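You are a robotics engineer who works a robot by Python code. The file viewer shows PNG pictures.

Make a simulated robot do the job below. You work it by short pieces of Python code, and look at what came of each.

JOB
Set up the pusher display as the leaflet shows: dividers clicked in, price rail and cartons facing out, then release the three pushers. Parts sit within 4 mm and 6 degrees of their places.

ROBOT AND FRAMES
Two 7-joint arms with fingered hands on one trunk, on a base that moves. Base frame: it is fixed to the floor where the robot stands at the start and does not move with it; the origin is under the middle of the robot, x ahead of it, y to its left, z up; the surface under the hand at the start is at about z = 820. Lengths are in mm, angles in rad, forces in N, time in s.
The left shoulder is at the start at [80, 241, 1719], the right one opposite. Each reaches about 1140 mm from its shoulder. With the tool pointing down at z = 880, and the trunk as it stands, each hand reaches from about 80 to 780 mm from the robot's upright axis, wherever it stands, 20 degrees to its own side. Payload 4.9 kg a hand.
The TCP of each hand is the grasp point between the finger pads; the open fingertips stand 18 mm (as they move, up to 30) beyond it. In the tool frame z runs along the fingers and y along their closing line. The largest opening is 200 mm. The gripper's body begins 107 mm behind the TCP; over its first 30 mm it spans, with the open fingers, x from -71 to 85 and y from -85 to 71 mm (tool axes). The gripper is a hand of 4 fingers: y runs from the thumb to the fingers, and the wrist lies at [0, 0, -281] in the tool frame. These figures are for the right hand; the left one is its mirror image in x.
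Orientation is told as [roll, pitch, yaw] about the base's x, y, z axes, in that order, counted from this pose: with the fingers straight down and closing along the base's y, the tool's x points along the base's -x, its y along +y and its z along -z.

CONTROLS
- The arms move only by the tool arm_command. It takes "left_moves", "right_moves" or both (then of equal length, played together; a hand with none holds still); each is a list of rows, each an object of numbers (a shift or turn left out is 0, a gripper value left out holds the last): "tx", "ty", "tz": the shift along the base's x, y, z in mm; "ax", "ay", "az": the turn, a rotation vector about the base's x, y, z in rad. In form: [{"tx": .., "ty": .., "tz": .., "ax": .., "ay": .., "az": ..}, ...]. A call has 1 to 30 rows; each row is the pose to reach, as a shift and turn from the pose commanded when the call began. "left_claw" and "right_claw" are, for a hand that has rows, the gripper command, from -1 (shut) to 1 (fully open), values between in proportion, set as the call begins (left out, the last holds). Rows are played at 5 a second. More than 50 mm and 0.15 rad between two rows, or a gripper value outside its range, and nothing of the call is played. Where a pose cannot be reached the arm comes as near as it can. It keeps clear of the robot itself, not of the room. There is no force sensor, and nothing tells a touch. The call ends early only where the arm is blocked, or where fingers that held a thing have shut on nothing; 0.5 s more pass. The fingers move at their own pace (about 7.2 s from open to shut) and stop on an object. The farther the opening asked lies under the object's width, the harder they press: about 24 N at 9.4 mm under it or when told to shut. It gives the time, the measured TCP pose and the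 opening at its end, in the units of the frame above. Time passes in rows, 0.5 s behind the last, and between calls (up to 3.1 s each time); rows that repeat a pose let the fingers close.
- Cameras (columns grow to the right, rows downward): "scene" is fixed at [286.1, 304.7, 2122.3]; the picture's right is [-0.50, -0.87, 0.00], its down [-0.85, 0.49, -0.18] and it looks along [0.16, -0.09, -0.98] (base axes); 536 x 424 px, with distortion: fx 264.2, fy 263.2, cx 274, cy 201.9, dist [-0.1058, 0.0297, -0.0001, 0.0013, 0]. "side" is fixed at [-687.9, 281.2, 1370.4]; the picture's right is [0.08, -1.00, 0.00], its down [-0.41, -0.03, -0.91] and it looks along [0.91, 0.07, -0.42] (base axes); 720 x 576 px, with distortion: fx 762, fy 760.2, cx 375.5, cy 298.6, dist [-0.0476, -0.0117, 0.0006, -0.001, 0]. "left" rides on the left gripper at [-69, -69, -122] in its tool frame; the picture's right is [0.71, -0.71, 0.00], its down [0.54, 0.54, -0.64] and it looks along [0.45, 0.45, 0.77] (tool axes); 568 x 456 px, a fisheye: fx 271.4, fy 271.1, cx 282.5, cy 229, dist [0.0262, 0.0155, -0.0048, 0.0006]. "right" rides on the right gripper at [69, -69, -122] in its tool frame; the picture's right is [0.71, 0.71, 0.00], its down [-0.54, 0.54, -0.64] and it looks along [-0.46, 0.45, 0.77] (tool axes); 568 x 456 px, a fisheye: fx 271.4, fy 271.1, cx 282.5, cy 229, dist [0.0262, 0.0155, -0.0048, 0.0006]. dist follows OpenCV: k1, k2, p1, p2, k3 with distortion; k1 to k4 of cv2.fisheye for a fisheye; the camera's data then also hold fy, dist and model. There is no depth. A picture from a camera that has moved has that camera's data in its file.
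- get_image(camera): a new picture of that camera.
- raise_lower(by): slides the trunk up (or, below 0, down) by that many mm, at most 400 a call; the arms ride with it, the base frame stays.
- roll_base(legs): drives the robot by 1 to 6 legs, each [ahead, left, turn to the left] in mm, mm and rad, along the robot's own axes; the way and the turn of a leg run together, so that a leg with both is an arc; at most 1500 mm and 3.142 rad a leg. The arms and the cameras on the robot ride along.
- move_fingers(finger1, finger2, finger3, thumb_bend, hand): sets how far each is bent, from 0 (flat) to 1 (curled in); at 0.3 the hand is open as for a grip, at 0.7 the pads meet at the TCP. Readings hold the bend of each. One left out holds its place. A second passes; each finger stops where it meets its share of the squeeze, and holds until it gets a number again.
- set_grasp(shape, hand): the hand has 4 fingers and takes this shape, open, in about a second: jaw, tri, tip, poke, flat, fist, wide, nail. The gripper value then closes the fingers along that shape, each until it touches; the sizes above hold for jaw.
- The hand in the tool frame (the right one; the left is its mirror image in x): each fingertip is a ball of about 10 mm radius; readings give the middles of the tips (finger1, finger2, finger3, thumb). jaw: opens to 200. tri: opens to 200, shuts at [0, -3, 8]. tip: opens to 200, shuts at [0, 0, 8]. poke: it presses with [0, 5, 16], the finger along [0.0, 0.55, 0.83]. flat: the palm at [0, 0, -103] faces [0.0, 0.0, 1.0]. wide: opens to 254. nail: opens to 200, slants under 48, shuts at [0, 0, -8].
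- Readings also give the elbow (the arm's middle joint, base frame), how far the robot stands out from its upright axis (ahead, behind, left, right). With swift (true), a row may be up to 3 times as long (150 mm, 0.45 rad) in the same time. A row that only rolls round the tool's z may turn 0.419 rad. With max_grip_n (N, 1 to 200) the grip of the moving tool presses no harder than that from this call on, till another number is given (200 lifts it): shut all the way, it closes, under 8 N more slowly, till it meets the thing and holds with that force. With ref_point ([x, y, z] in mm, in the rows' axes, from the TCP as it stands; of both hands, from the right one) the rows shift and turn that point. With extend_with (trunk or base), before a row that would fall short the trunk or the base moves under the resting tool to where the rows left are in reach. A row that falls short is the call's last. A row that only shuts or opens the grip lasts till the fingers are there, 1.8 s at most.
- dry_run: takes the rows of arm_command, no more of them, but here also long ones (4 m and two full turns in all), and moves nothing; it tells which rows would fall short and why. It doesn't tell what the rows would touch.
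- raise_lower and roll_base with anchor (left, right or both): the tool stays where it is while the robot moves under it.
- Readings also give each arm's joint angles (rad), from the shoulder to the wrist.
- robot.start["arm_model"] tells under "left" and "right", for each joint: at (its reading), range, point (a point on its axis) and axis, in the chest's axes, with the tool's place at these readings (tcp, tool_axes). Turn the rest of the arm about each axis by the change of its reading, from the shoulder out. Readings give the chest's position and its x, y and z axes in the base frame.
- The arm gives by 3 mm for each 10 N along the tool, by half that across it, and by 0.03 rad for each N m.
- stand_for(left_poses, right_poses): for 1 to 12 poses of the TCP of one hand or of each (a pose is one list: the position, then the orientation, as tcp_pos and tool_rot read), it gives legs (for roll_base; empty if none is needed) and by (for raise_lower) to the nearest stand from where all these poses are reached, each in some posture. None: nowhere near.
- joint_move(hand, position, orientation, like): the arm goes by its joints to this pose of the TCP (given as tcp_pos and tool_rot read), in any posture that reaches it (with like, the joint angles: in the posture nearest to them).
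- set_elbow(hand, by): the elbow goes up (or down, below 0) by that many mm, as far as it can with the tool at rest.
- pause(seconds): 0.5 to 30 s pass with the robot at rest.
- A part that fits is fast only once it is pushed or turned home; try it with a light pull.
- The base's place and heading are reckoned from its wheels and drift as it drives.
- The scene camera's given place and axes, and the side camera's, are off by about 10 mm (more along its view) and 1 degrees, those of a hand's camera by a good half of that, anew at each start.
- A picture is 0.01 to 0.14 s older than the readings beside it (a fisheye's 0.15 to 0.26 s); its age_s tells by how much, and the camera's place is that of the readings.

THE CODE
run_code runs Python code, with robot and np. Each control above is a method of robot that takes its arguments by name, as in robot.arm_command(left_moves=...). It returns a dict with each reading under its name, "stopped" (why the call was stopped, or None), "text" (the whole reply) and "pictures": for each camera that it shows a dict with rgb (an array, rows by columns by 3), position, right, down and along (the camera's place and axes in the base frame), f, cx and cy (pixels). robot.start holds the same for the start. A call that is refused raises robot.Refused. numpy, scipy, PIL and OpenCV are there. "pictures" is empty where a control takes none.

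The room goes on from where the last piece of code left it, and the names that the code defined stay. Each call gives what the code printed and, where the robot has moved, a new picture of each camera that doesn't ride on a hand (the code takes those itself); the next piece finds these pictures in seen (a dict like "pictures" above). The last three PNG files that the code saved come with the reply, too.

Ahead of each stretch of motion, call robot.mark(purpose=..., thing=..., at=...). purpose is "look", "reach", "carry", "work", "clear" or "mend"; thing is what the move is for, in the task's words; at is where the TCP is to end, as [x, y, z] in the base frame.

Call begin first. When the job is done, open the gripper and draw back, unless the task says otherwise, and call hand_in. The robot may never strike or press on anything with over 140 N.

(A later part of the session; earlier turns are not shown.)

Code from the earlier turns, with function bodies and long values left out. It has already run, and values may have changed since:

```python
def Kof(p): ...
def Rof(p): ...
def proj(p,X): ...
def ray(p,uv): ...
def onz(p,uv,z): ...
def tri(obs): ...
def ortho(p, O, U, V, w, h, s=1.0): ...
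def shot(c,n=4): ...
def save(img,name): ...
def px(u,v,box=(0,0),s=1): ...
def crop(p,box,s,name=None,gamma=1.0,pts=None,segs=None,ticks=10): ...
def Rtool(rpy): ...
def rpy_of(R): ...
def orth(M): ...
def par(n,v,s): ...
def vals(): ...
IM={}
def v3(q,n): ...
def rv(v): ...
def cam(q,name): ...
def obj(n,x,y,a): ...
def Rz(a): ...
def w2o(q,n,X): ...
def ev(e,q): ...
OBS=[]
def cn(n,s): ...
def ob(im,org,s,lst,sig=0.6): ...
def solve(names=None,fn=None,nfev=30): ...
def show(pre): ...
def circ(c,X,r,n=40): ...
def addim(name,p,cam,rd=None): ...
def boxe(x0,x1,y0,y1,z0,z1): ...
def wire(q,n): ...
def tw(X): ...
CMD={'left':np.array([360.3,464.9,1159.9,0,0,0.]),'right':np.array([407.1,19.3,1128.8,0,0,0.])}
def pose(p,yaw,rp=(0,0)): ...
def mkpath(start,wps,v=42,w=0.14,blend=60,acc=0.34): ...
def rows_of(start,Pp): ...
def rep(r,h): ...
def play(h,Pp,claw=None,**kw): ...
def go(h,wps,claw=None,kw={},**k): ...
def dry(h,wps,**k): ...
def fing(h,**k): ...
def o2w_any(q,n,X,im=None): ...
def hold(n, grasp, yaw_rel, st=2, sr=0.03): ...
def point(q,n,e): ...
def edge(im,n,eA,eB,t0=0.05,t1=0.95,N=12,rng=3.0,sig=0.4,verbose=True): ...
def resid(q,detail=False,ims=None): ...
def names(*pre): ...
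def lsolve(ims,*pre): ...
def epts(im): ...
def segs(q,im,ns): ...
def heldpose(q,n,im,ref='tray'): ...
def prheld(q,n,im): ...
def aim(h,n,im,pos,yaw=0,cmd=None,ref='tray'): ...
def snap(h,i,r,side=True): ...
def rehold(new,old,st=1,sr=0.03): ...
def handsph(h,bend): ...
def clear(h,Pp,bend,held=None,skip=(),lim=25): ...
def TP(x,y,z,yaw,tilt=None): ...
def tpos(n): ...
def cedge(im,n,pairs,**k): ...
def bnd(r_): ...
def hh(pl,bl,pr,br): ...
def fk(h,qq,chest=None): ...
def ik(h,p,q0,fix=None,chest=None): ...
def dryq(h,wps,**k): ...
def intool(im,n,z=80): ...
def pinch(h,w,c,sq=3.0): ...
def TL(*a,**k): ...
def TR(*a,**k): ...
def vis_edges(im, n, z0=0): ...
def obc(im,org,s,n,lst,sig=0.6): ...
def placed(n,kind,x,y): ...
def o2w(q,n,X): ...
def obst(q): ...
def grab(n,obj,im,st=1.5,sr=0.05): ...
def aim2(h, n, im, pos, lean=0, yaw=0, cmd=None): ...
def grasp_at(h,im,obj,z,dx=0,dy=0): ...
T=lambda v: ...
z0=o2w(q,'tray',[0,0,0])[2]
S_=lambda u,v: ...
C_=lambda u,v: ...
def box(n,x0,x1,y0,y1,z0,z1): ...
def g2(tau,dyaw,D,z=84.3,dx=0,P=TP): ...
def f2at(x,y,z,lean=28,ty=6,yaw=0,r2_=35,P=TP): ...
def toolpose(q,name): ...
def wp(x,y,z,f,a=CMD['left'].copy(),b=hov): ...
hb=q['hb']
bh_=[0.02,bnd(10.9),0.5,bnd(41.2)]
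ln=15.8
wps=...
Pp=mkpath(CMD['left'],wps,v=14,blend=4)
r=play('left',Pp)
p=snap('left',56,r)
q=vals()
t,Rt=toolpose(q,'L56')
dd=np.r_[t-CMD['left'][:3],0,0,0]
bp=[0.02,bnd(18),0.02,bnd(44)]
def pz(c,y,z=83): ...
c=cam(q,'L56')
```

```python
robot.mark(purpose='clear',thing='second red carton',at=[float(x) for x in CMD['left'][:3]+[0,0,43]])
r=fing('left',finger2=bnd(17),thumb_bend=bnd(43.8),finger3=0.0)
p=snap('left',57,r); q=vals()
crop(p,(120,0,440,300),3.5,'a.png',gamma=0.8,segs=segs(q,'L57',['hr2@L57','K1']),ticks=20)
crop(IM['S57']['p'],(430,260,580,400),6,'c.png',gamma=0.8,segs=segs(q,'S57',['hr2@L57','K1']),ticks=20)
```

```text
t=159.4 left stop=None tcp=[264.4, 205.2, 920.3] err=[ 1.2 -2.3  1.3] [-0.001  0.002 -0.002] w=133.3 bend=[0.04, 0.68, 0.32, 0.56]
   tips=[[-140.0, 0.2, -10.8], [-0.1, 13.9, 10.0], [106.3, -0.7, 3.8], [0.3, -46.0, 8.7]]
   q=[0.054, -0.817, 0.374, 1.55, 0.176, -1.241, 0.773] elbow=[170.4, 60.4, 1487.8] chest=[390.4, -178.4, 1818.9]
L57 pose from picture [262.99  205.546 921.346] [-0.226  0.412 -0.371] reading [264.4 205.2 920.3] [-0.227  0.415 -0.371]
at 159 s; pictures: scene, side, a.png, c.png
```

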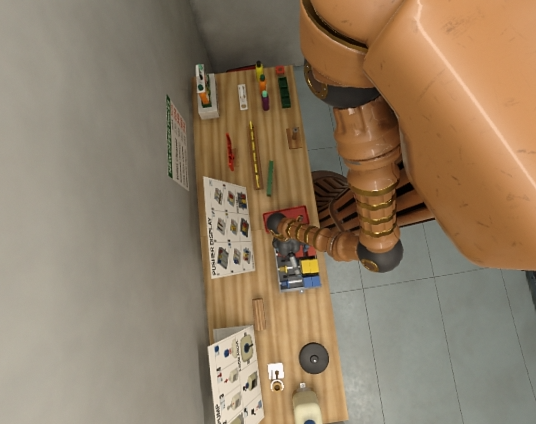

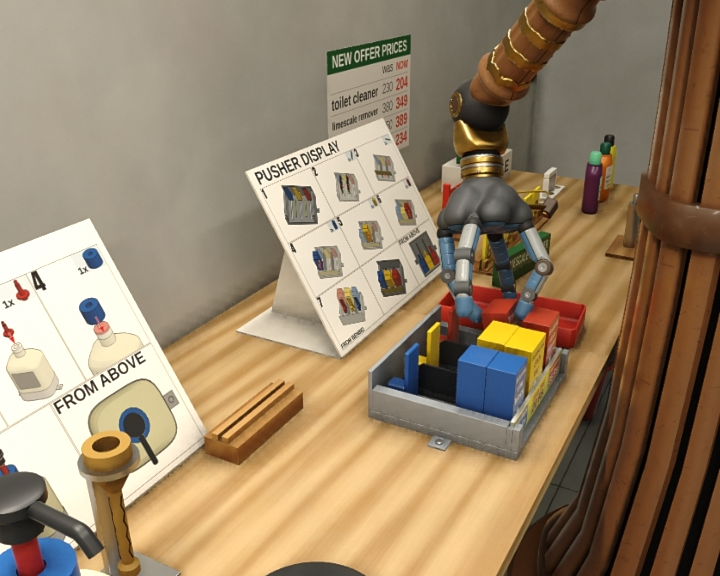

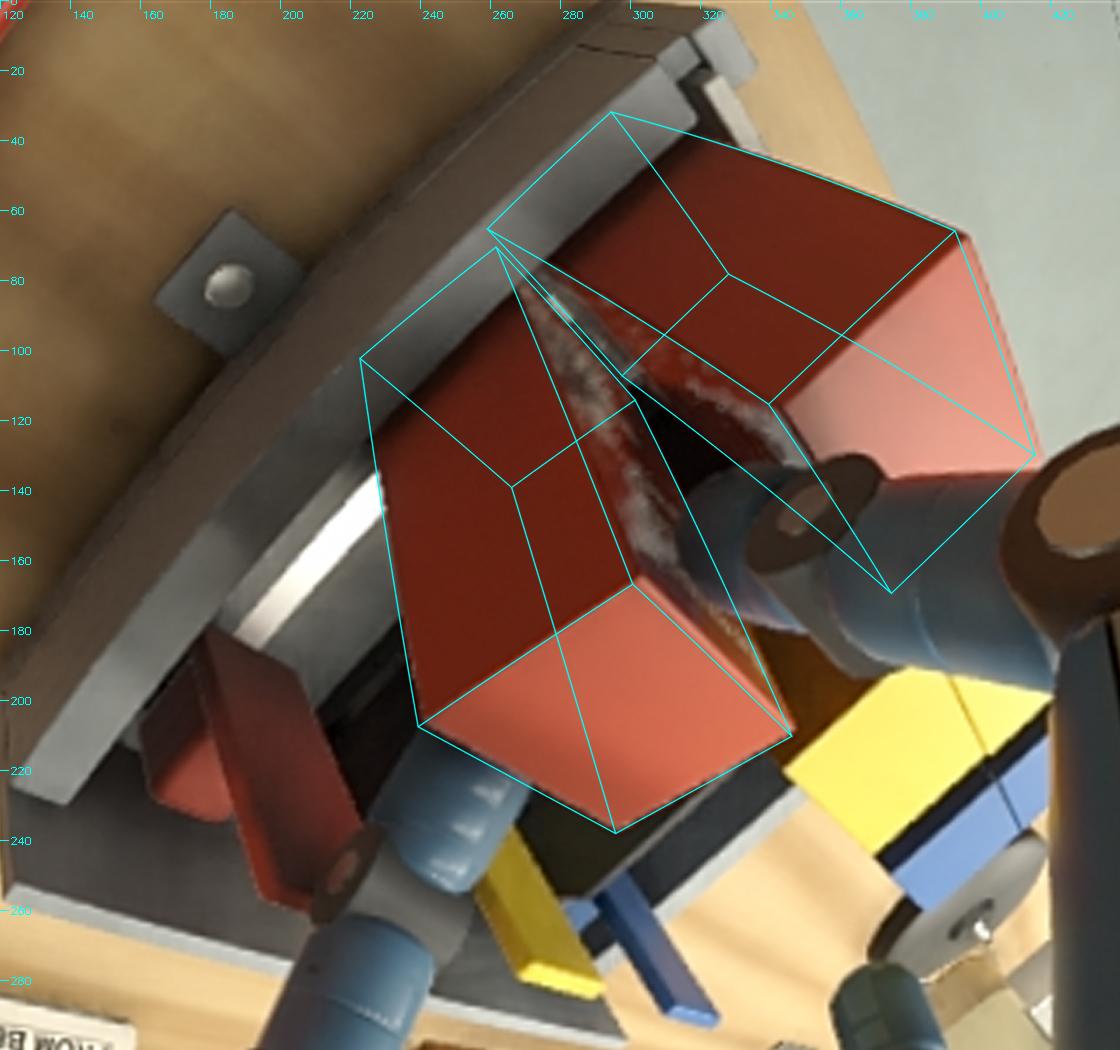

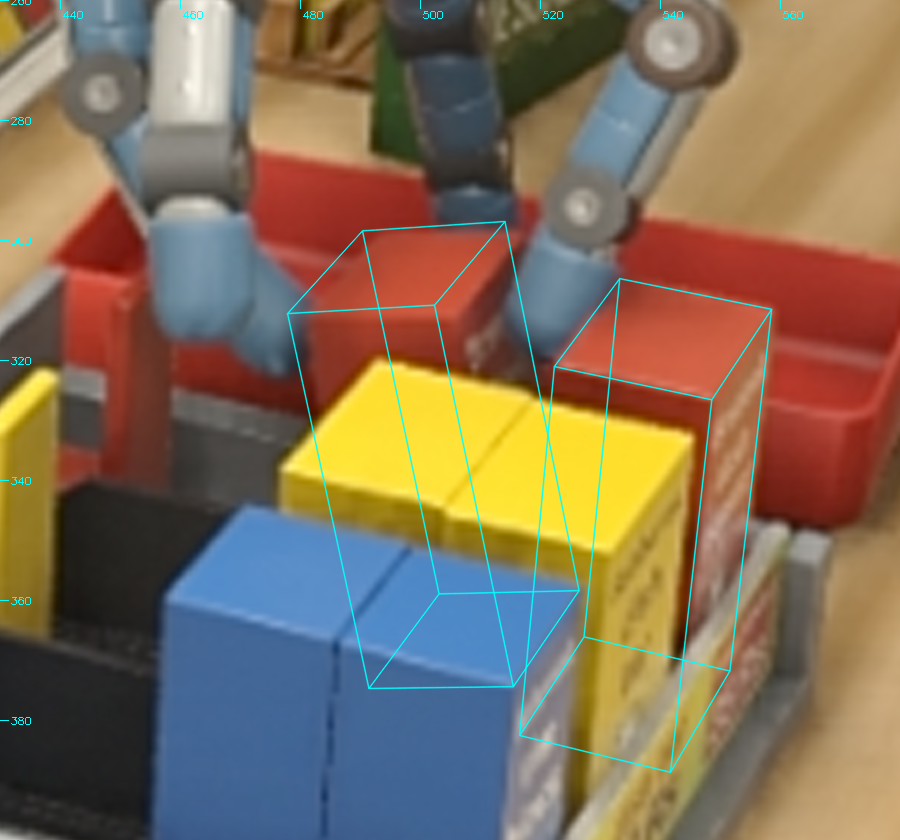

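```python
c0=CMD['left'].copy()
first=np.array([c0+T(v) for v in [(0,0.3,4),(0,0,10),(0,-2,17),(0,-4,26),(0,-4,38)]])
bp=[0.02,bnd(17),0.02,bnd(45)]
def pz(c,y,z=83): return f2at(q[f'p{c}x'],y,z,lean=28,ty=4,r2_=17)
wps=[c0+T((0,6,50)),pz('r',77,122)-dd,pz('r',76)-dd]
kw=dict(blend=[8,14],v=20,w=0.09,acc=0.5)
Pp=mkpath(first[-1],wps,**kw)
c_=clear('left',Pp+dd,bp); print(len(Pp),c_,clear('left',Pp+dd,[0.02,bnd(17),0.3,bnd(45)])); assert c_[0][0]>4
robot.mark(purpose='reach',thing='red pusher',at=[float(x) for x in wps[-1][:3]])
r=play('left',np.vstack([first,Pp]))
p=snap('left',58,r); q=vals()
crop(p,(0,0,568,456),2,'a.png',gamma=0.8,segs=segs(q,'L58',['tray','K1','K2','Y2']),ticks=20)
crop(p,(170,90,370,290),5,'b.png',gamma=0.7,ticks=20)
crop(IM['S58']['p'],(380,250,580,420),5,'c.png',gamma=0.8,segs=segs(q,'S58',['K2','K1']),ticks=20)
```

```text
9 [(5.0, 'pushr', 'f22', np.float64(8.0)), (11.0, 'back', 'f22', np.float64(8.0)), (17.7, 'pushb', 'f32', np.float64(8.0)), (24.5, 'K2', 'th2', np.float64(8.0))] [(3.2, 'pushb', 'f32', np.float64(8.0)), (5.0, 'pushr', 'f22', np.float64(8.0)), (11.0, 'back', 'f22', np.float64(8.0)), (11.9, 'pushy', 'f32', np.float64(8.0)), (24.5, 'K2', 'th2', np.float64(8.0))]
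t=162.6 left stop=None tcp=[283.7, 254.0, 917.5] err=[ 0.9 -3.7  1.4] [-0.005 -0.003 -0.005] w=132.6 bend=[0.04, 0.67, 0.0, 0.56]
   tips=[[-140.0, 0.2, -10.8], [-1.1, 17.3, 8.0], [139.9, 0.0, -9.7], [0.1, -45.7, 8.2]]
   q=[-0.18, -0.759, 0.71, 1.311, 0.744, -1.3, 0.246] elbow=[198.7, 140.9, 1475.0] chest=[390.5, -177.7, 1818.4]
L58 pose from picture [283.078 255.857 916.335] [-0.493  0.064 -0.424] reading [283.7 254.  917.5] [-0.493  0.062 -0.427]
at 163 s; pictures: scene, side, a.png, b.png, c.png
```

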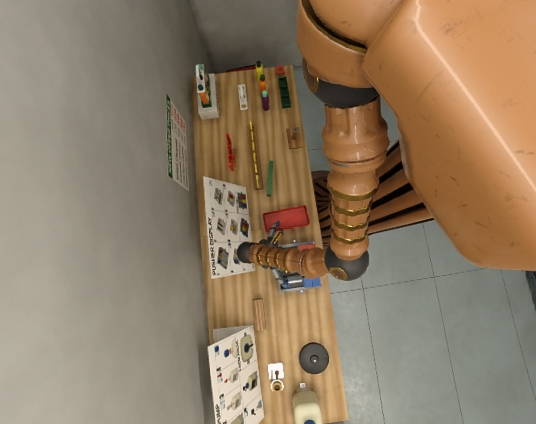

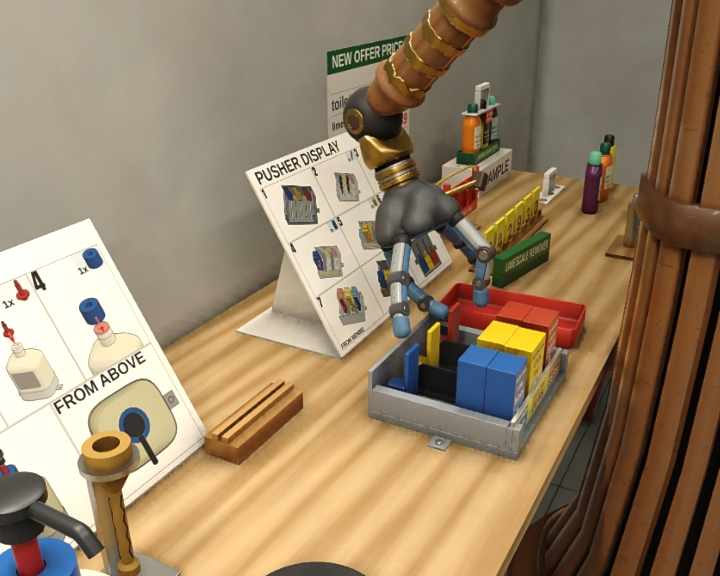

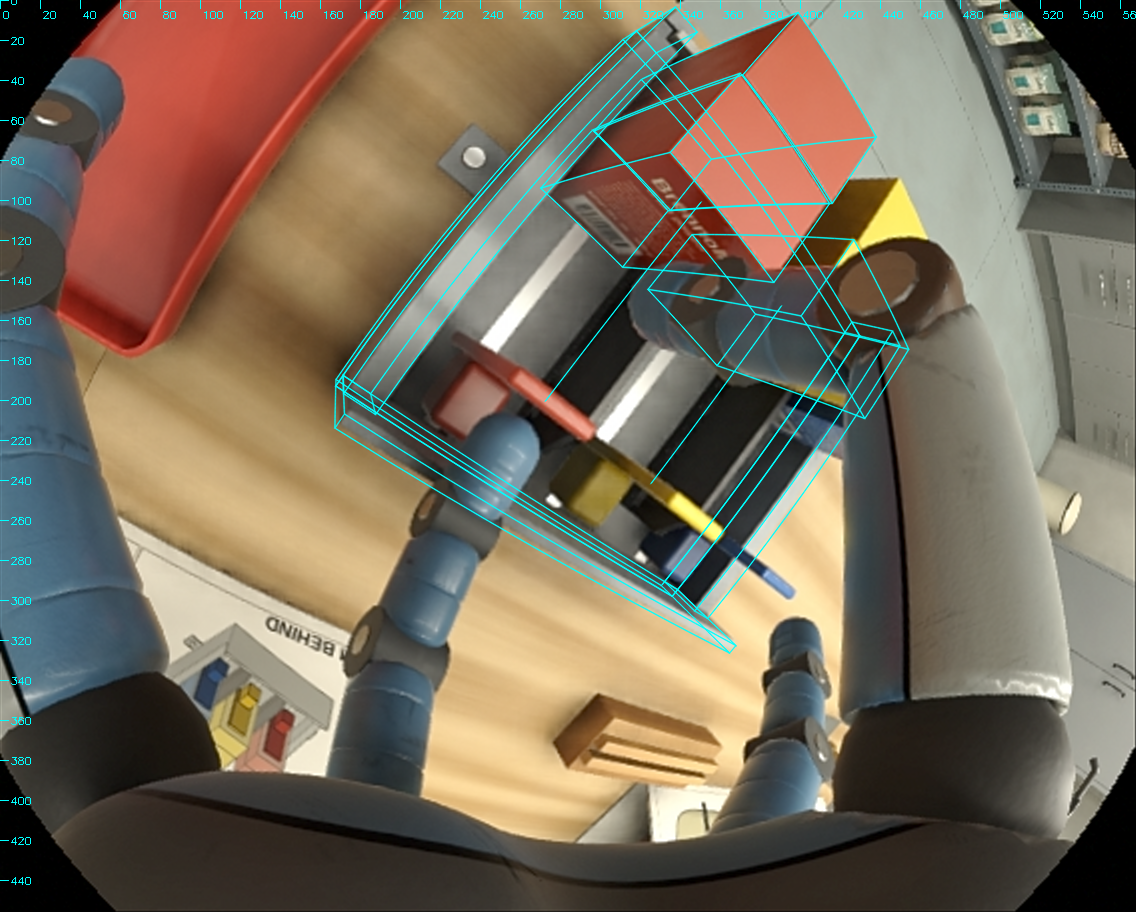

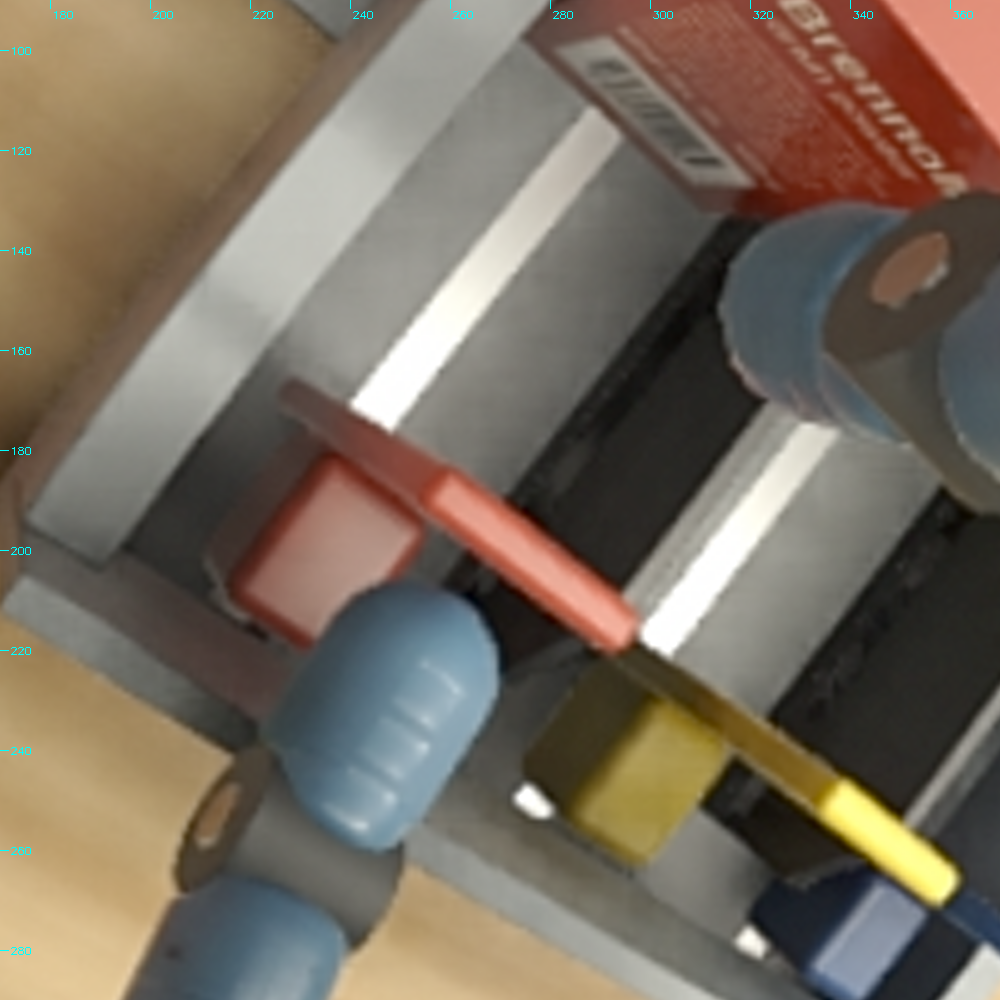

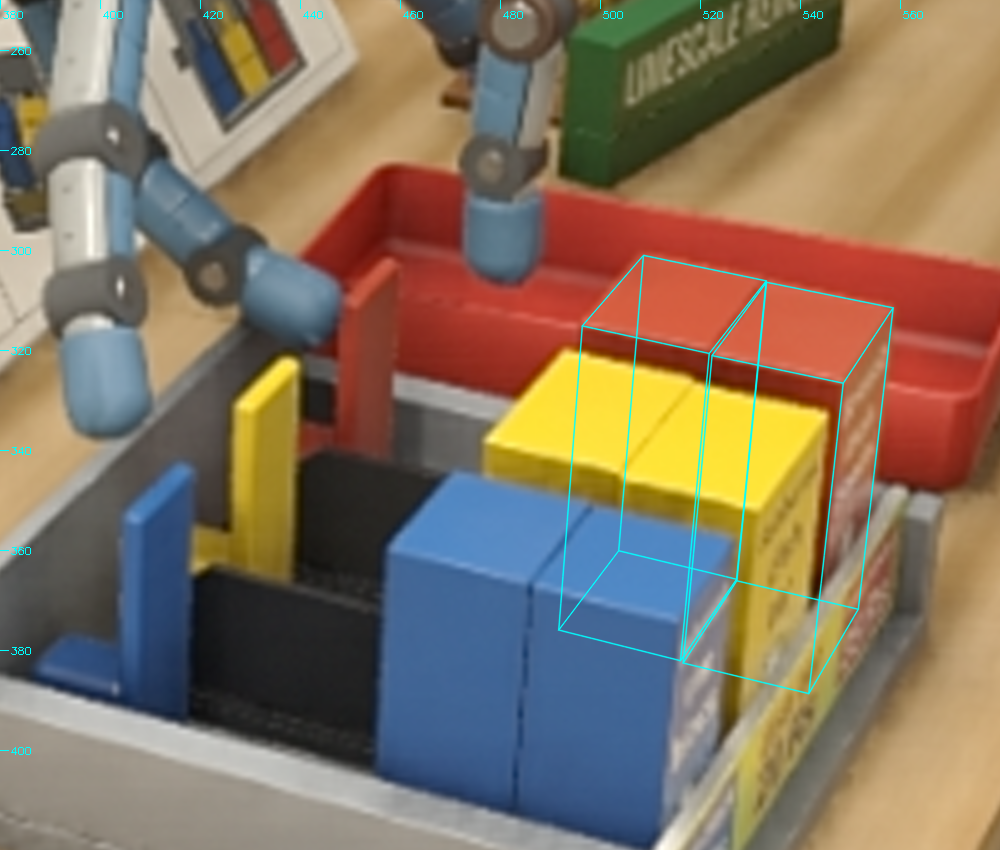

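```python
cedge('L58','K1',['--h +-h','+-0 +-h 0.5 0.9','--h -+h 0.1 0.5'])
for e in [('W,-D,hs','W,D,hs'),('W-ts,-D,hs','W-ts,D,hs')]: edge('L58','tray',*e,t0=0.6,t1=0.93,N=6)
edge('L58','tray','-W,D,hB','W,D,hB',t0=0.85,t1=0.98,N=4); edge('L58','tray','-W,D,hB','W,D,hB',t0=0.1,t1=0.6,N=5)
lsolve(['L58'],'L58_'); q=vals()
t,Rt=toolpose(q,'L58'); tips=w2o(q,'tray',np.array(r['left_fingertips'])@Rt.T+t); print(tips.round(1))
c=cam(q,'L58'); pb=np.array([tw(onz(c,np.array([170,90])+np.array(uv)/5,z0+92)) for uv in [(421,503),(615,652),(446,470),(640,620)]]); print(pb)
gap=tips[1,1]-10-pb[:2,1].mean(); print(gap); assert 1<gap<9
c0=CMD['left'].copy()
Pp=np.array([c0+T((0,-d_,0)) for d_ in (gap*0.6,gap+1,gap+3.5,gap+5.5)])
robot.mark(purpose='work',thing='red pusher',at=[float(x) for x in Pp[-1][:3]])
r=play('left',Pp)
p=snap('left',59,r); q=vals()
crop(p,(150,0,470,320),3,'a.png',gamma=0.7,ticks=20)
crop(IM['S59']['p'],(380,250,580,420),5,'c.png',gamma=0.8,segs=segs(q,'S59',['K2','K1']),ticks=20)
```

```text
L58 K1 (-0.5*rw,-0.5*rd,rh) | (0.5*rw,-0.5*rd,rh) 5 [-0.3 -0.3 -0.3 -0.1 -0.1]
L58 K1 (0.5*rw,-0.5*rd,0) | (0.5*rw,-0.5*rd,rh) 5 [0.4 0.4 0.5 0.6 0.6]
L58 K1 (-0.5*rw,-0.5*rd,rh) | (-0.5*rw,0.5*rd,rh) 5 [0.3 0.3 0.3 0.3 0.3]
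L58 tray W,-D,hs | W,D,hs 6 [-1.  -0.9 -0.9 -0.9 -0.9 -1. ]
L58 tray W-ts,-D,hs | W-ts,D,hs 6 [-0.6 -0.8 -0.6 -0.7 -0.5 -0.5]
L58 tray -W,D,hB | W,D,hB 4 [2.4 2.4 2.6 2.3]
L58 tray -W,D,hB | W,D,hB 5 [1.6 1.9 2.4 2.5 1.6]
L58 edges rms 0.21 []
L58_t0=1.1±0.2; L58_r0=-0.01°±0.10; L58_t1=0.8±0.2; L58_r1=0.01°±0.11; L58_t2=1.1±0.3; L58_r2=-0.03°±0.07
[[209.3  66.9  99.8]
 [ 69.3  75.8  83.9]
 [-70.1  71.7 116.5]
 [ 68.9  20.2 113.6]]
[[83.  59.4 92. ]
 [52.4 59.5 92. ]
 [83.  55.  92. ]
 [52.3 54.8 92. ]]
6.362634151430527
t=163.8 left stop=None tcp=[279.5, 244.6, 917.0] err=[ 1.3 -2.2  0.9] [-0.001 -0.002 -0.003] w=132.6 bend=[0.04, 0.67, 0.0, 0.56]
   tips=[[-140.0, 0.2, -10.8], [-1.1, 17.3, 8.0], [139.9, 0.0, -9.7], [0.1, -45.7, 8.2]]
   q=[-0.162, -0.777, 0.675, 1.332, 0.745, -1.285, 0.265] elbow=[189.5, 135.9, 1476.4] chest=[390.3, -177.7, 1818.6]
L59 pose from picture [279.734 245.273 916.314] [-0.49   0.064 -0.424] reading [279.5 244.6 917. ] [-0.49   0.065 -0.425]
at 164 s; pictures: scene, side, a.png, c.png
```

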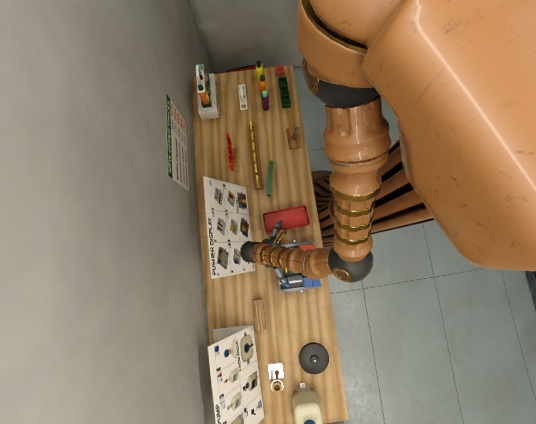

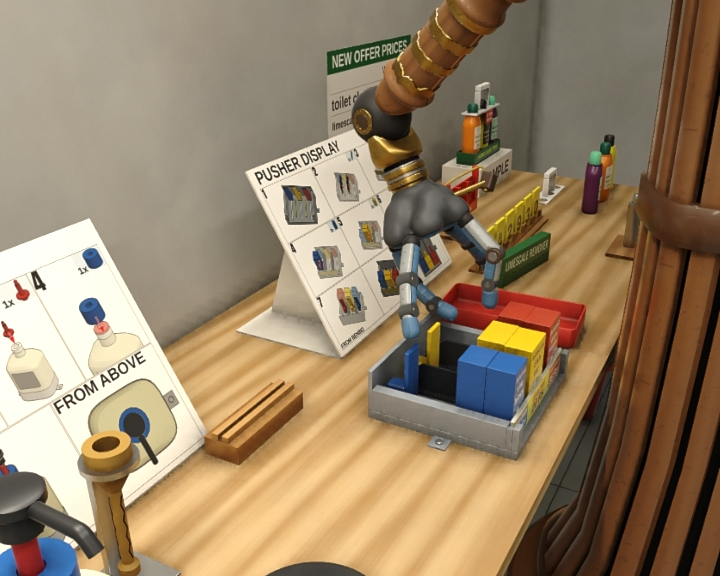

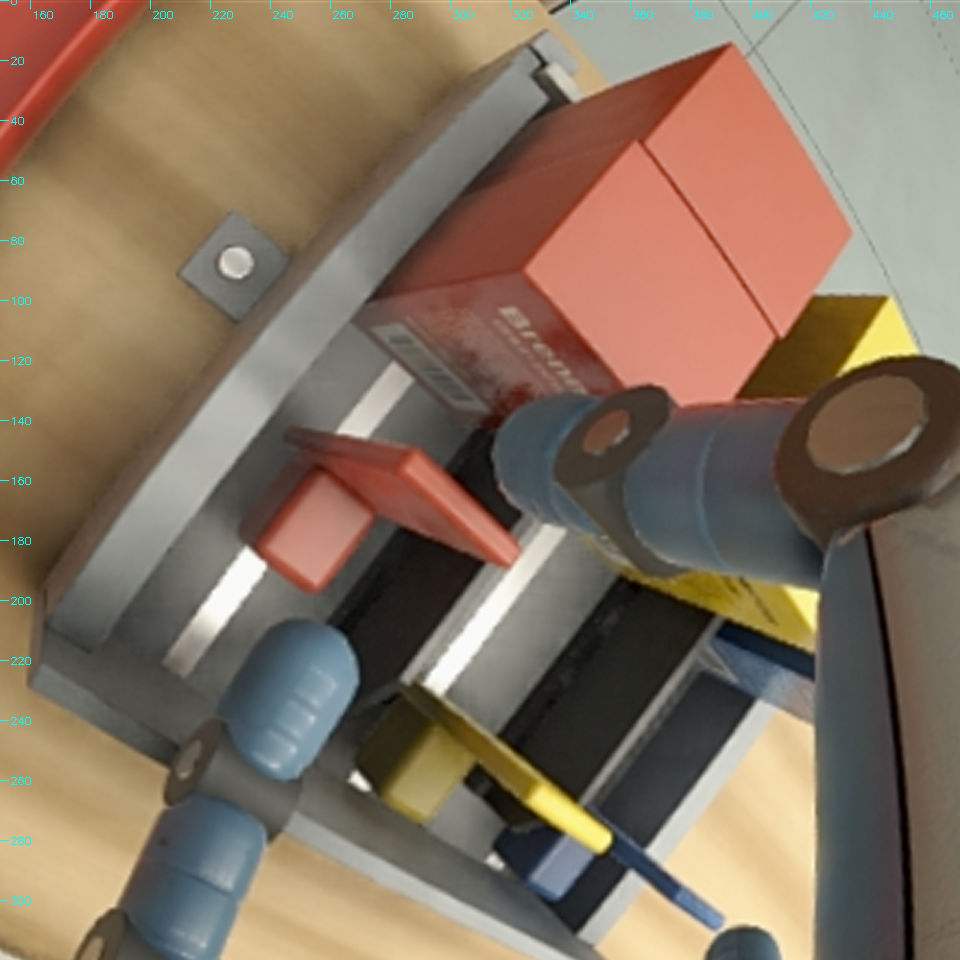

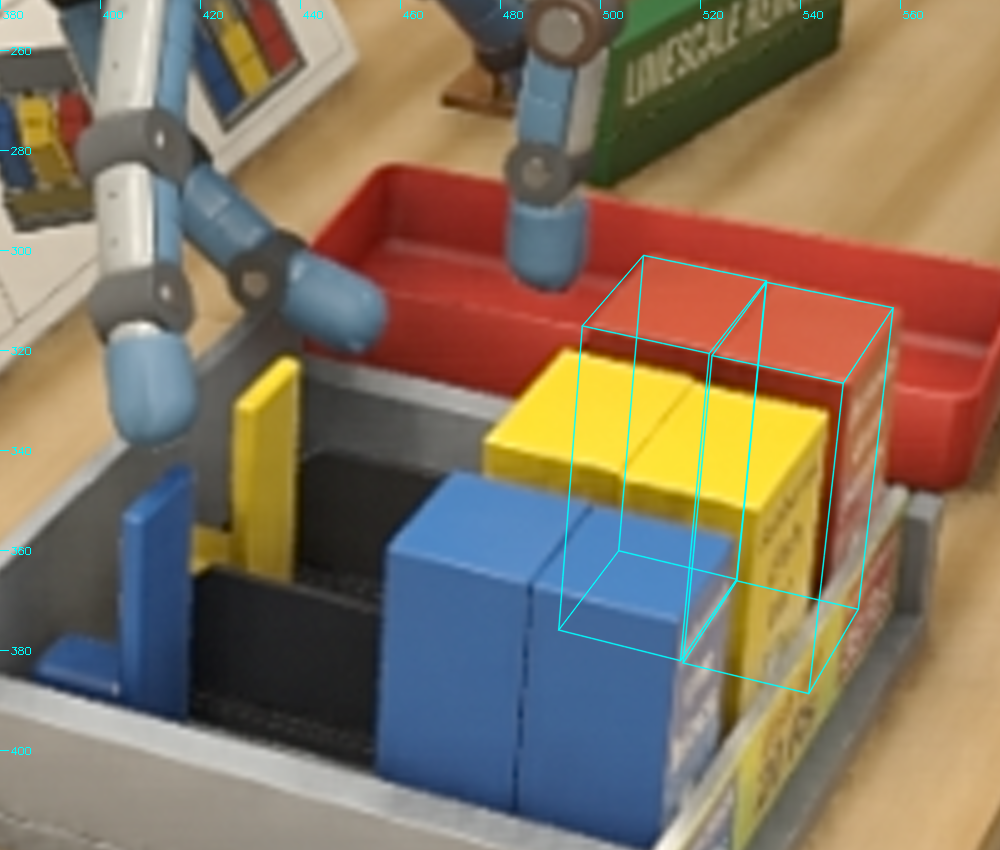

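```python
t,Rt=toolpose(q,'L58'); dd=np.r_[t-IM['L58']['cmd'][:3],0,0,0]; print(dd)
dd=np.array([0.8,-2.4,1.5,0,0,0])
def stroke(c,prev):
    wps=[f2at(q[f'p{prev}x']-18,77,84,lean=28,ty=4,r2_=17)-dd,f2at(q[f'p{c}x']+2,77,84,lean=28,ty=4,r2_=17)-dd,pz(c,72,83.5)-dd]
    A=mkpath(CMD['left'],wps,v=22,blend=[8,5],acc=0.5)
    return np.vstack([A,[pz(c,y,83.5)-dd for y in (68.5,65.5,63)]])
GONE_=('pushr','blockr')
Pp=stroke('y','r'); c_=clear('left',Pp[:-4]+dd,bp,skip=GONE_); print(len(Pp),c_,clear('left',Pp+dd,bp,skip=GONE_+('pushy',)))
print(robot.dry_run(left_moves=rows_of(CMD['left'],Pp))['text'][:100]); assert c_[0][0]>3
robot.mark(purpose='work',thing='yellow pusher',at=[float(x) for x in Pp[-1][:3]])
r=play('left',Pp)
p=snap('left',60,r); q=vals()
crop(p,(100,0,470,320),3,'a.png',gamma=0.7,ticks=20)
crop(IM['S60']['p'],(380,250,580,420),5,'c.png',gamma=0.8,segs=segs(q,'S60',['K2','K1','Y1','Y2']),ticks=20)
```

```text
[ 0.063 -2.823  1.865  0.     0.     0.   ]
9 [(4.7, 'pushy', 'f22', np.float64(4.0)), (11.4, 'back', 'f22', np.float64(2.75)), (16.4, 'pushb', 'f32', np.float64(0.0)), (18.2, 'K2', 'th2', np.float64(0.0)), (19.1, 'div2', 'f22', np.float64(1.5))] [(11.4, 'back', 'f22', np.float64(2.75)), (12.8, 'Y2', 'th2', np.float64(8.0)), (16.4, 'pushb', 'f32', np.float64(0.0)), (18.2, 'K2', 'th2', np.float64(0.0)), (19.1, 'div2', 'f22', np.float64(1.5))]
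every row is in reach
left fingertips at the last pose, as now bent (base frame): [[342.0, 218.0, 91
t=166.1 left stop=None tcp=[212.1, 272.1, 916.9] err=[ 0.8 -1.8  1.1] [-0.001 -0.002 -0.003] w=132.6 bend=[0.04, 0.68, 0.0, 0.56]
   tips=[[-140.0, 0.2, -10.8], [0.8, 14.8, 8.5], [139.9, 0.0, -9.7], [0.1, -45.7, 8.2]]
   q=[-0.183, -0.806, 0.75, 1.213, 0.801, -1.236, 0.117] elbow=[177.2, 147.8, 1489.0] chest=[389.9, -177.6, 1818.6]
L60 pose from picture [210.63  271.483 915.822] [-0.491  0.066 -0.425] reading [212.1 272.1 916.9] [-0.49   0.065 -0.425]
at 166 s; pictures: scene, side, a.png, c.png
```

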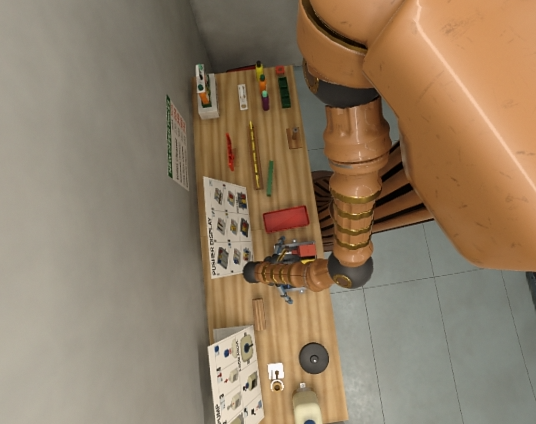

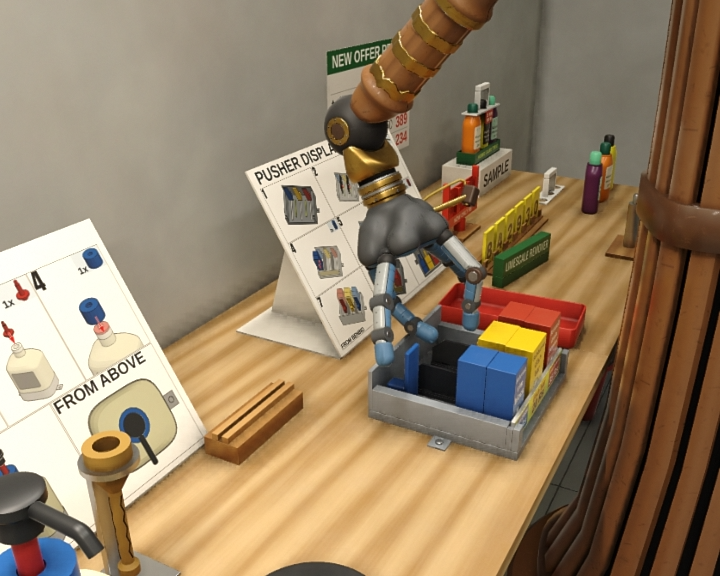

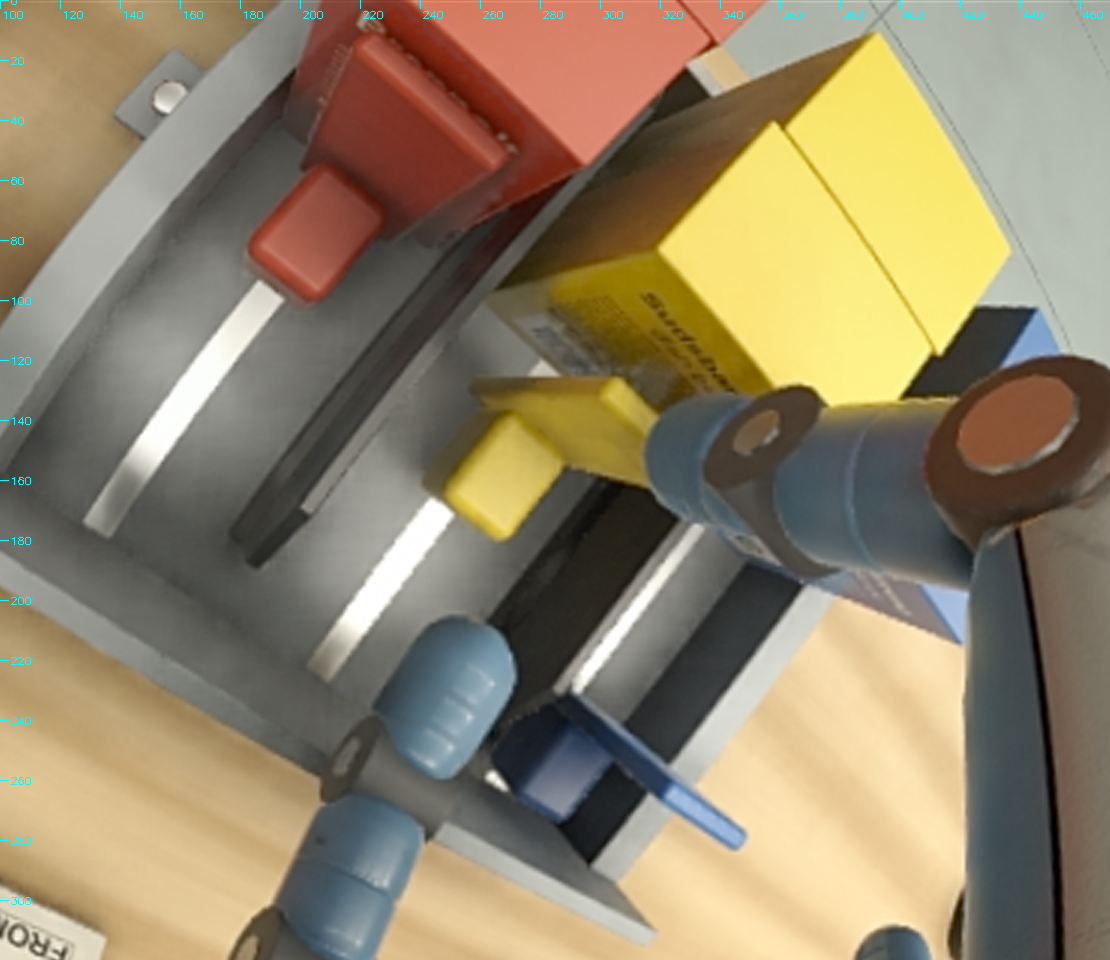

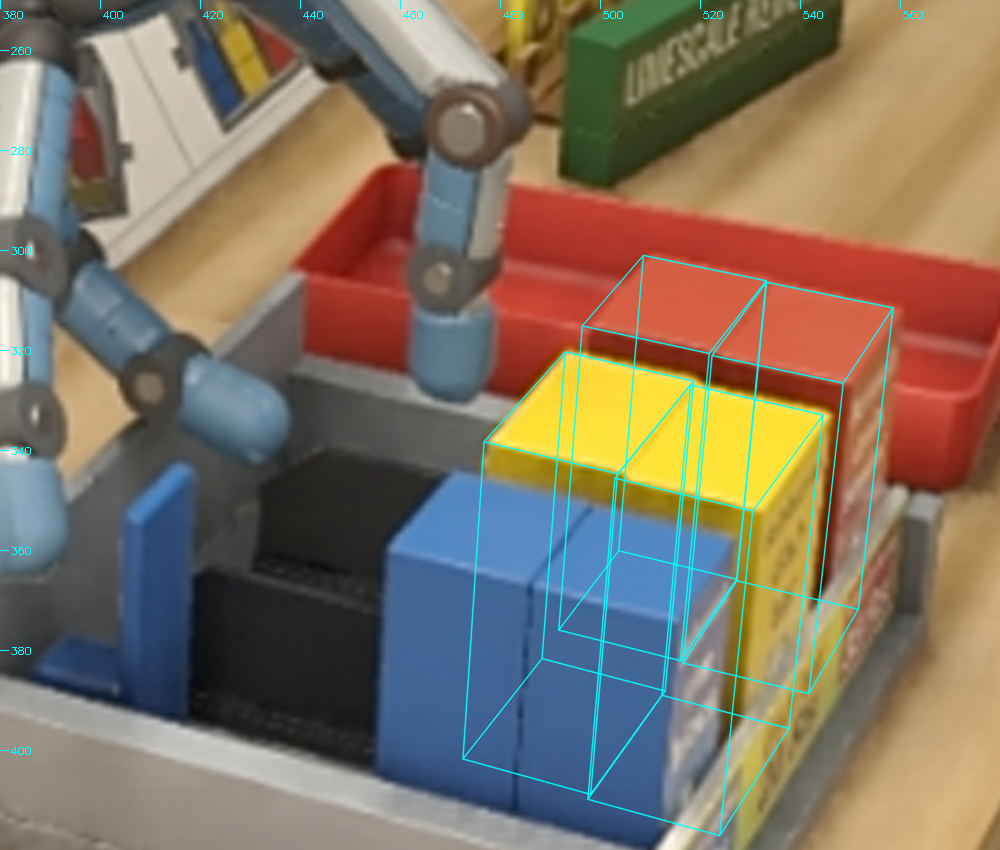

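```python
bp=[0.02,bnd(15),0.02,bnd(45.7)]; dd=np.array([0.5,-2.2,1.2,0,0,0])
F2=lambda x,y,z=84: f2at(x,y,z,lean=28,ty=4,r2_=15)-dd
xb=q['pbx']
A=mkpath(CMD['left'],[F2(q['pyx']-18,77),F2(xb+2,77),F2(xb,72)],v=22,blend=[8,5],acc=0.5)
Pp=np.vstack([A,[F2(xb,y) for y in (68.5,65.5,63)]])
GONE_=('pushr','blockr','pushy','blocky')
c_=clear('left',Pp[:-4]+dd,bp,skip=GONE_); print(len(Pp),c_,clear('left',Pp+dd,bp,skip=GONE_+('pushb',)))
dr=robot.dry_run(left_moves=rows_of(CMD['left'],Pp))['text'][:60]; print(dr); assert c_[0][0]>3 and 'every' in dr
robot.mark(purpose='work',thing='blue pusher',at=[float(x) for x in Pp[-1][:3]])
r=play('left',Pp)
p=snap('left',61,r); q=vals()
crop(p,(50,0,470,320),2.5,'a.png',gamma=0.7,ticks=20)
crop(IM['S61']['p'],(380,270,580,440),5,'c.png',gamma=0.8,ticks=20)
```

```text
9 [(4.6, 'pushb', 'f22', np.float64(4.0)), (11.4, 'back', 'f22', np.float64(2.75)), (17.6, 'Y2', 'th2', np.float64(0.0)), (19.2, 'div1', 'f22', np.float64(2.0))] [(11.4, 'back', 'f22', np.float64(2.75)), (13.4, 'B2', 'th2', np.float64(8.0)), (17.6, 'Y2', 'th2', np.float64(0.0)), (19.2, 'div1', 'f22', np.float64(2.0))]
every row is in reach
left fingertips at the last pose, as n
t=168.4 left stop=None tcp=[150.6, 299.6, 916.9] err=[ 0.  -2.1  1.2] [-0.001 -0.002 -0.003] w=132.5 bend=[0.04, 0.67, 0.0, 0.56]
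   tips=[[-140.0, 0.2, -10.8], [0.1, 18.0, 8.7], [139.9, 0.0, -9.7], [0.1, -45.7, 8.2]]
   q=[-0.23, -0.82, 0.834, 1.061, 0.862, -1.19, -0.033] elbow=[179.7, 163.4, 1492.6] chest=[388.9, -177.6, 1818.1]
L61 pose from picture [150.48  300.092 916.421] [-0.49   0.064 -0.425] reading [150.6 299.6 916.9] [-0.49   0.065 -0.425]
at 168 s; pictures: scene, side, a.png, c.png
```

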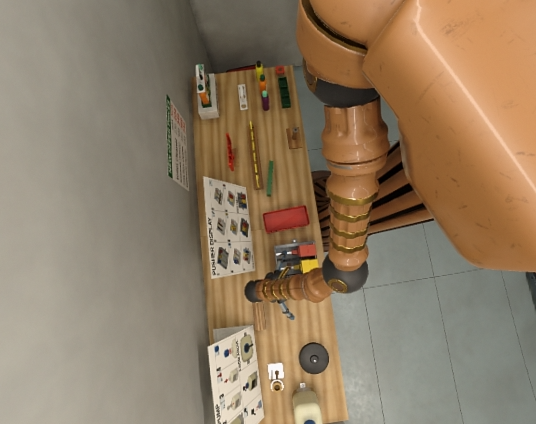

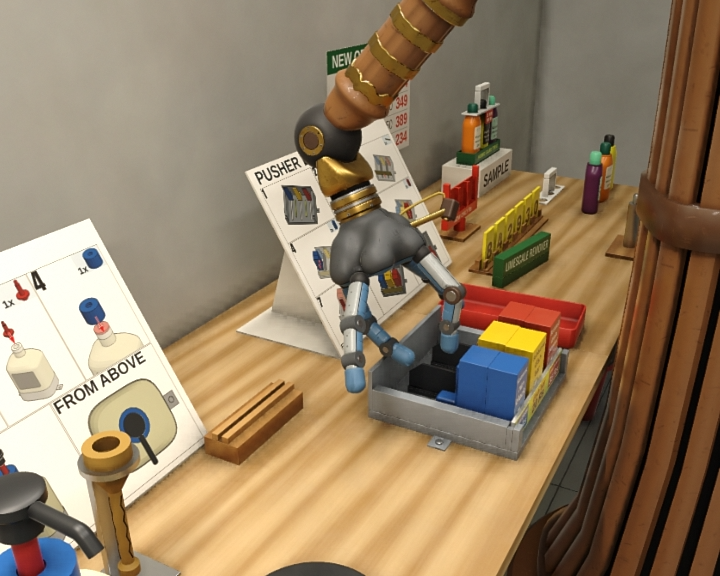

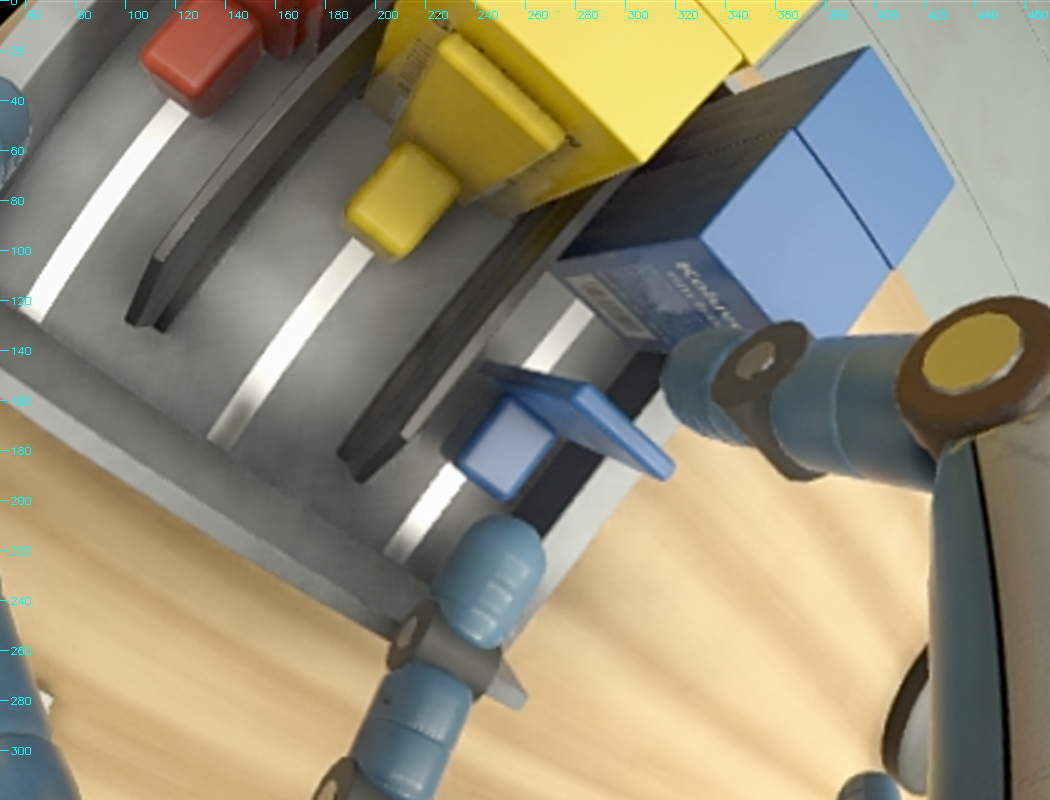

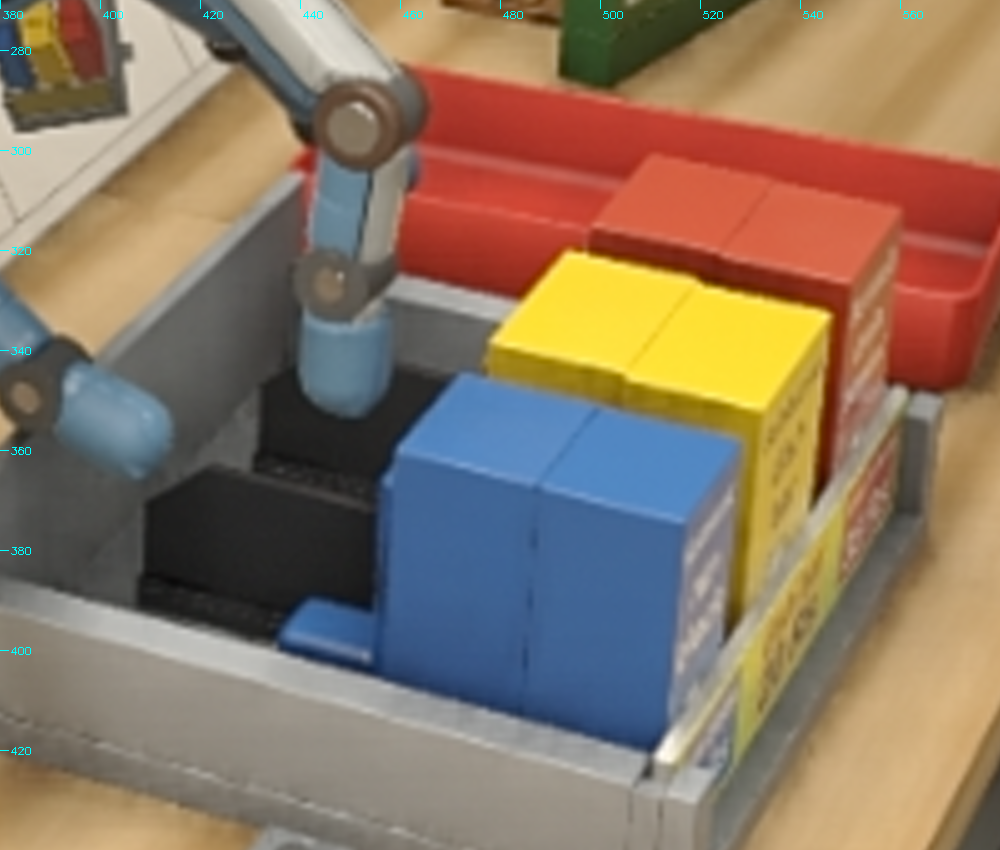

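```python
c0=CMD['left'].copy(); e=TL(130,-45,275,0)
wps=[c0+T((0,0,90)),e]
Pp=mkpath(c0,wps,blend=45)
GONE_=('pushr','blockr','pushy','blocky','pushb','blockb')
print(len(Pp),clear('left',Pp,bp,skip=GONE_),clear('left',Pp,[0.3,0.6,0.3,0.5],skip=GONE_),clear('left',Pp[2:],[0.3]*4,skip=GONE_)); dr=dryq('left',wps,blend=45); print(dr); assert 'every' in dr[1]
robot.mark(purpose='clear',thing='pusher display',at=[float(x) for x in e[:3]])
r=play('left',Pp,claw=1.0)
p=snap('left',62,r); addim('C62',shot('scene'),'scene'); q=vals()
crop(p,(0,0,568,456),2,'a.png',gamma=0.8,ticks=20)
crop(IM['S62']['p'],(360,280,590,470),5,'b.png',gamma=0.8,ticks=20)
crop(IM['C62']['p'],(200,170,340,300),8,'c.png',gamma=0.8,ticks=20)
```

```text
11 [(20.6, 'B2', 'th2', np.float64(0.0))] [(11.1, 'back', 'f22', np.float64(0.0)), (17.8, 'B2', 'th2', np.float64(0.0))] []
(11, 'left hand would fall short: row 8, 9, 10, 11 (row 8: joint 3 at its end (1 is at the shoulder); short by 8.0 mm and 0.017 rad; another posture of the arm reaches the last pose; with extend_with the robot looks for a place from which the rows are in reach)')
Traceback (most recent call last):
  File "code117", line 5, in <module>
    print(len(Pp),clear('left',Pp,bp,skip=GONE_),clear('left',Pp,[0.3,0.6,0.3,0.5],skip=GONE_),clear('left',Pp[2:],[0.3]*4,skip=GONE_)); dr=dryq('left',wps,blend=45); print(dr); assert 'every' in dr[1]
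                                                                                                                                                                                         ^^^^^^^^^^^^^^^^
AssertionError
at 168 s; pictures: scene, side
```

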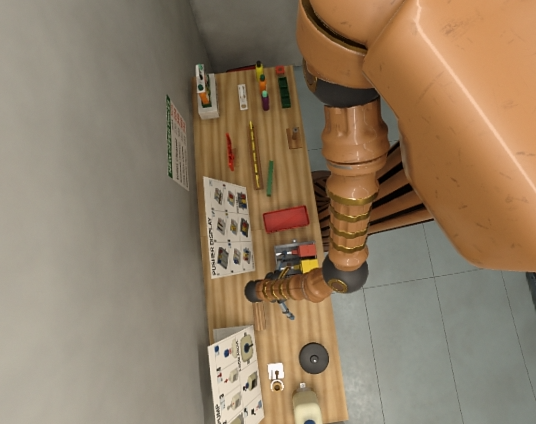

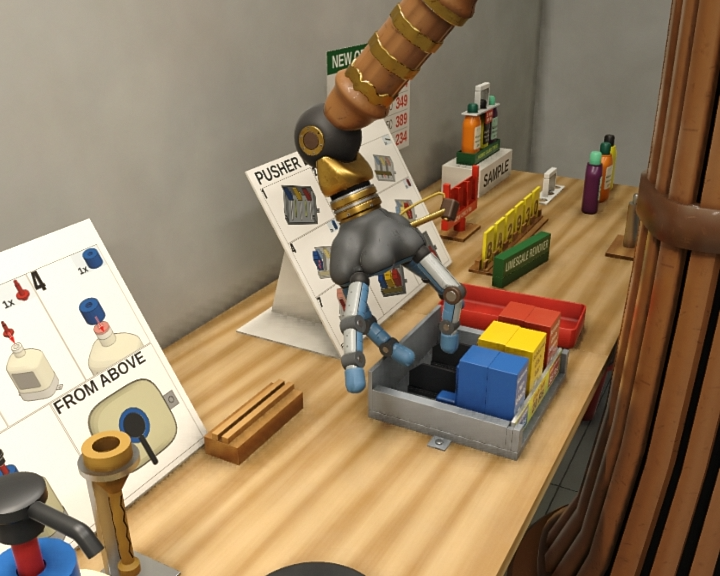

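```python
ok=None
for a in [(130,0,260,0,[-8,6,0]),(130,30,260,0,[-8,6,0]),(150,50,260,0,[-10,6,0]),(100,50,250,0,[-15,6,0])]:
    e=TL(*a); wps=[c0+T((0,0,90)),e]; dr=dryq('left',wps,blend=45); print(a,dr)
    if 'every' in dr[1]: ok=wps; break
Pp=mkpath(c0,ok,blend=45); c_=clear('left',Pp[2:],[0.3]*4,skip=GONE_); print(c_); assert not c_
robot.mark(purpose='clear',thing='pusher display',at=[float(x) for x in e[:3]])
r=play('left',Pp,claw=1.0)
p=snap('left',62,r); addim('C62',shot('scene'),'scene'); q=vals()
crop(p,(0,0,568,456),2,'a.png',gamma=0.8,ticks=20)
crop(IM['S62']['p'],(360,280,590,470),5,'b.png',gamma=0.8,ticks=20)
crop(IM['C62']['p'],(200,170,340,300),8,'c.png',gamma=0.8,ticks=20)
```

```text
(130, 0, 260, 0, [-8, 6, 0]) (10, 'every row is in reach')
[]
t=170.7 left stop=None tcp=[314.4, 169.3, 1081.0] err=[ 0.  -2.6  1.7] [-0.002  0.     0.002] w=199.7 bend=[0.3, 0.3, 0.3, 0.3]
   tips=[[-109.6, -0.1, 7.2], [-0.1, 109.6, 8.6], [110.2, 0.6, 8.7], [-0.5, -110.2, 8.2]]
   q=[0.274, -1.122, 0.387, 2.121, 0.377, -1.239, 0.527] elbow=[94.9, -27.5, 1590.6] chest=[390.0, -178.0, 1818.8]
L62 pose from picture [ 315.316  170.165 1080.143] [-0.142  0.105 -0.412] reading [ 314.4  169.3 1081. ] [-0.142  0.104 -0.41 ]
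at 171 s; pictures: scene, side, a.png, b.png, c.png
```

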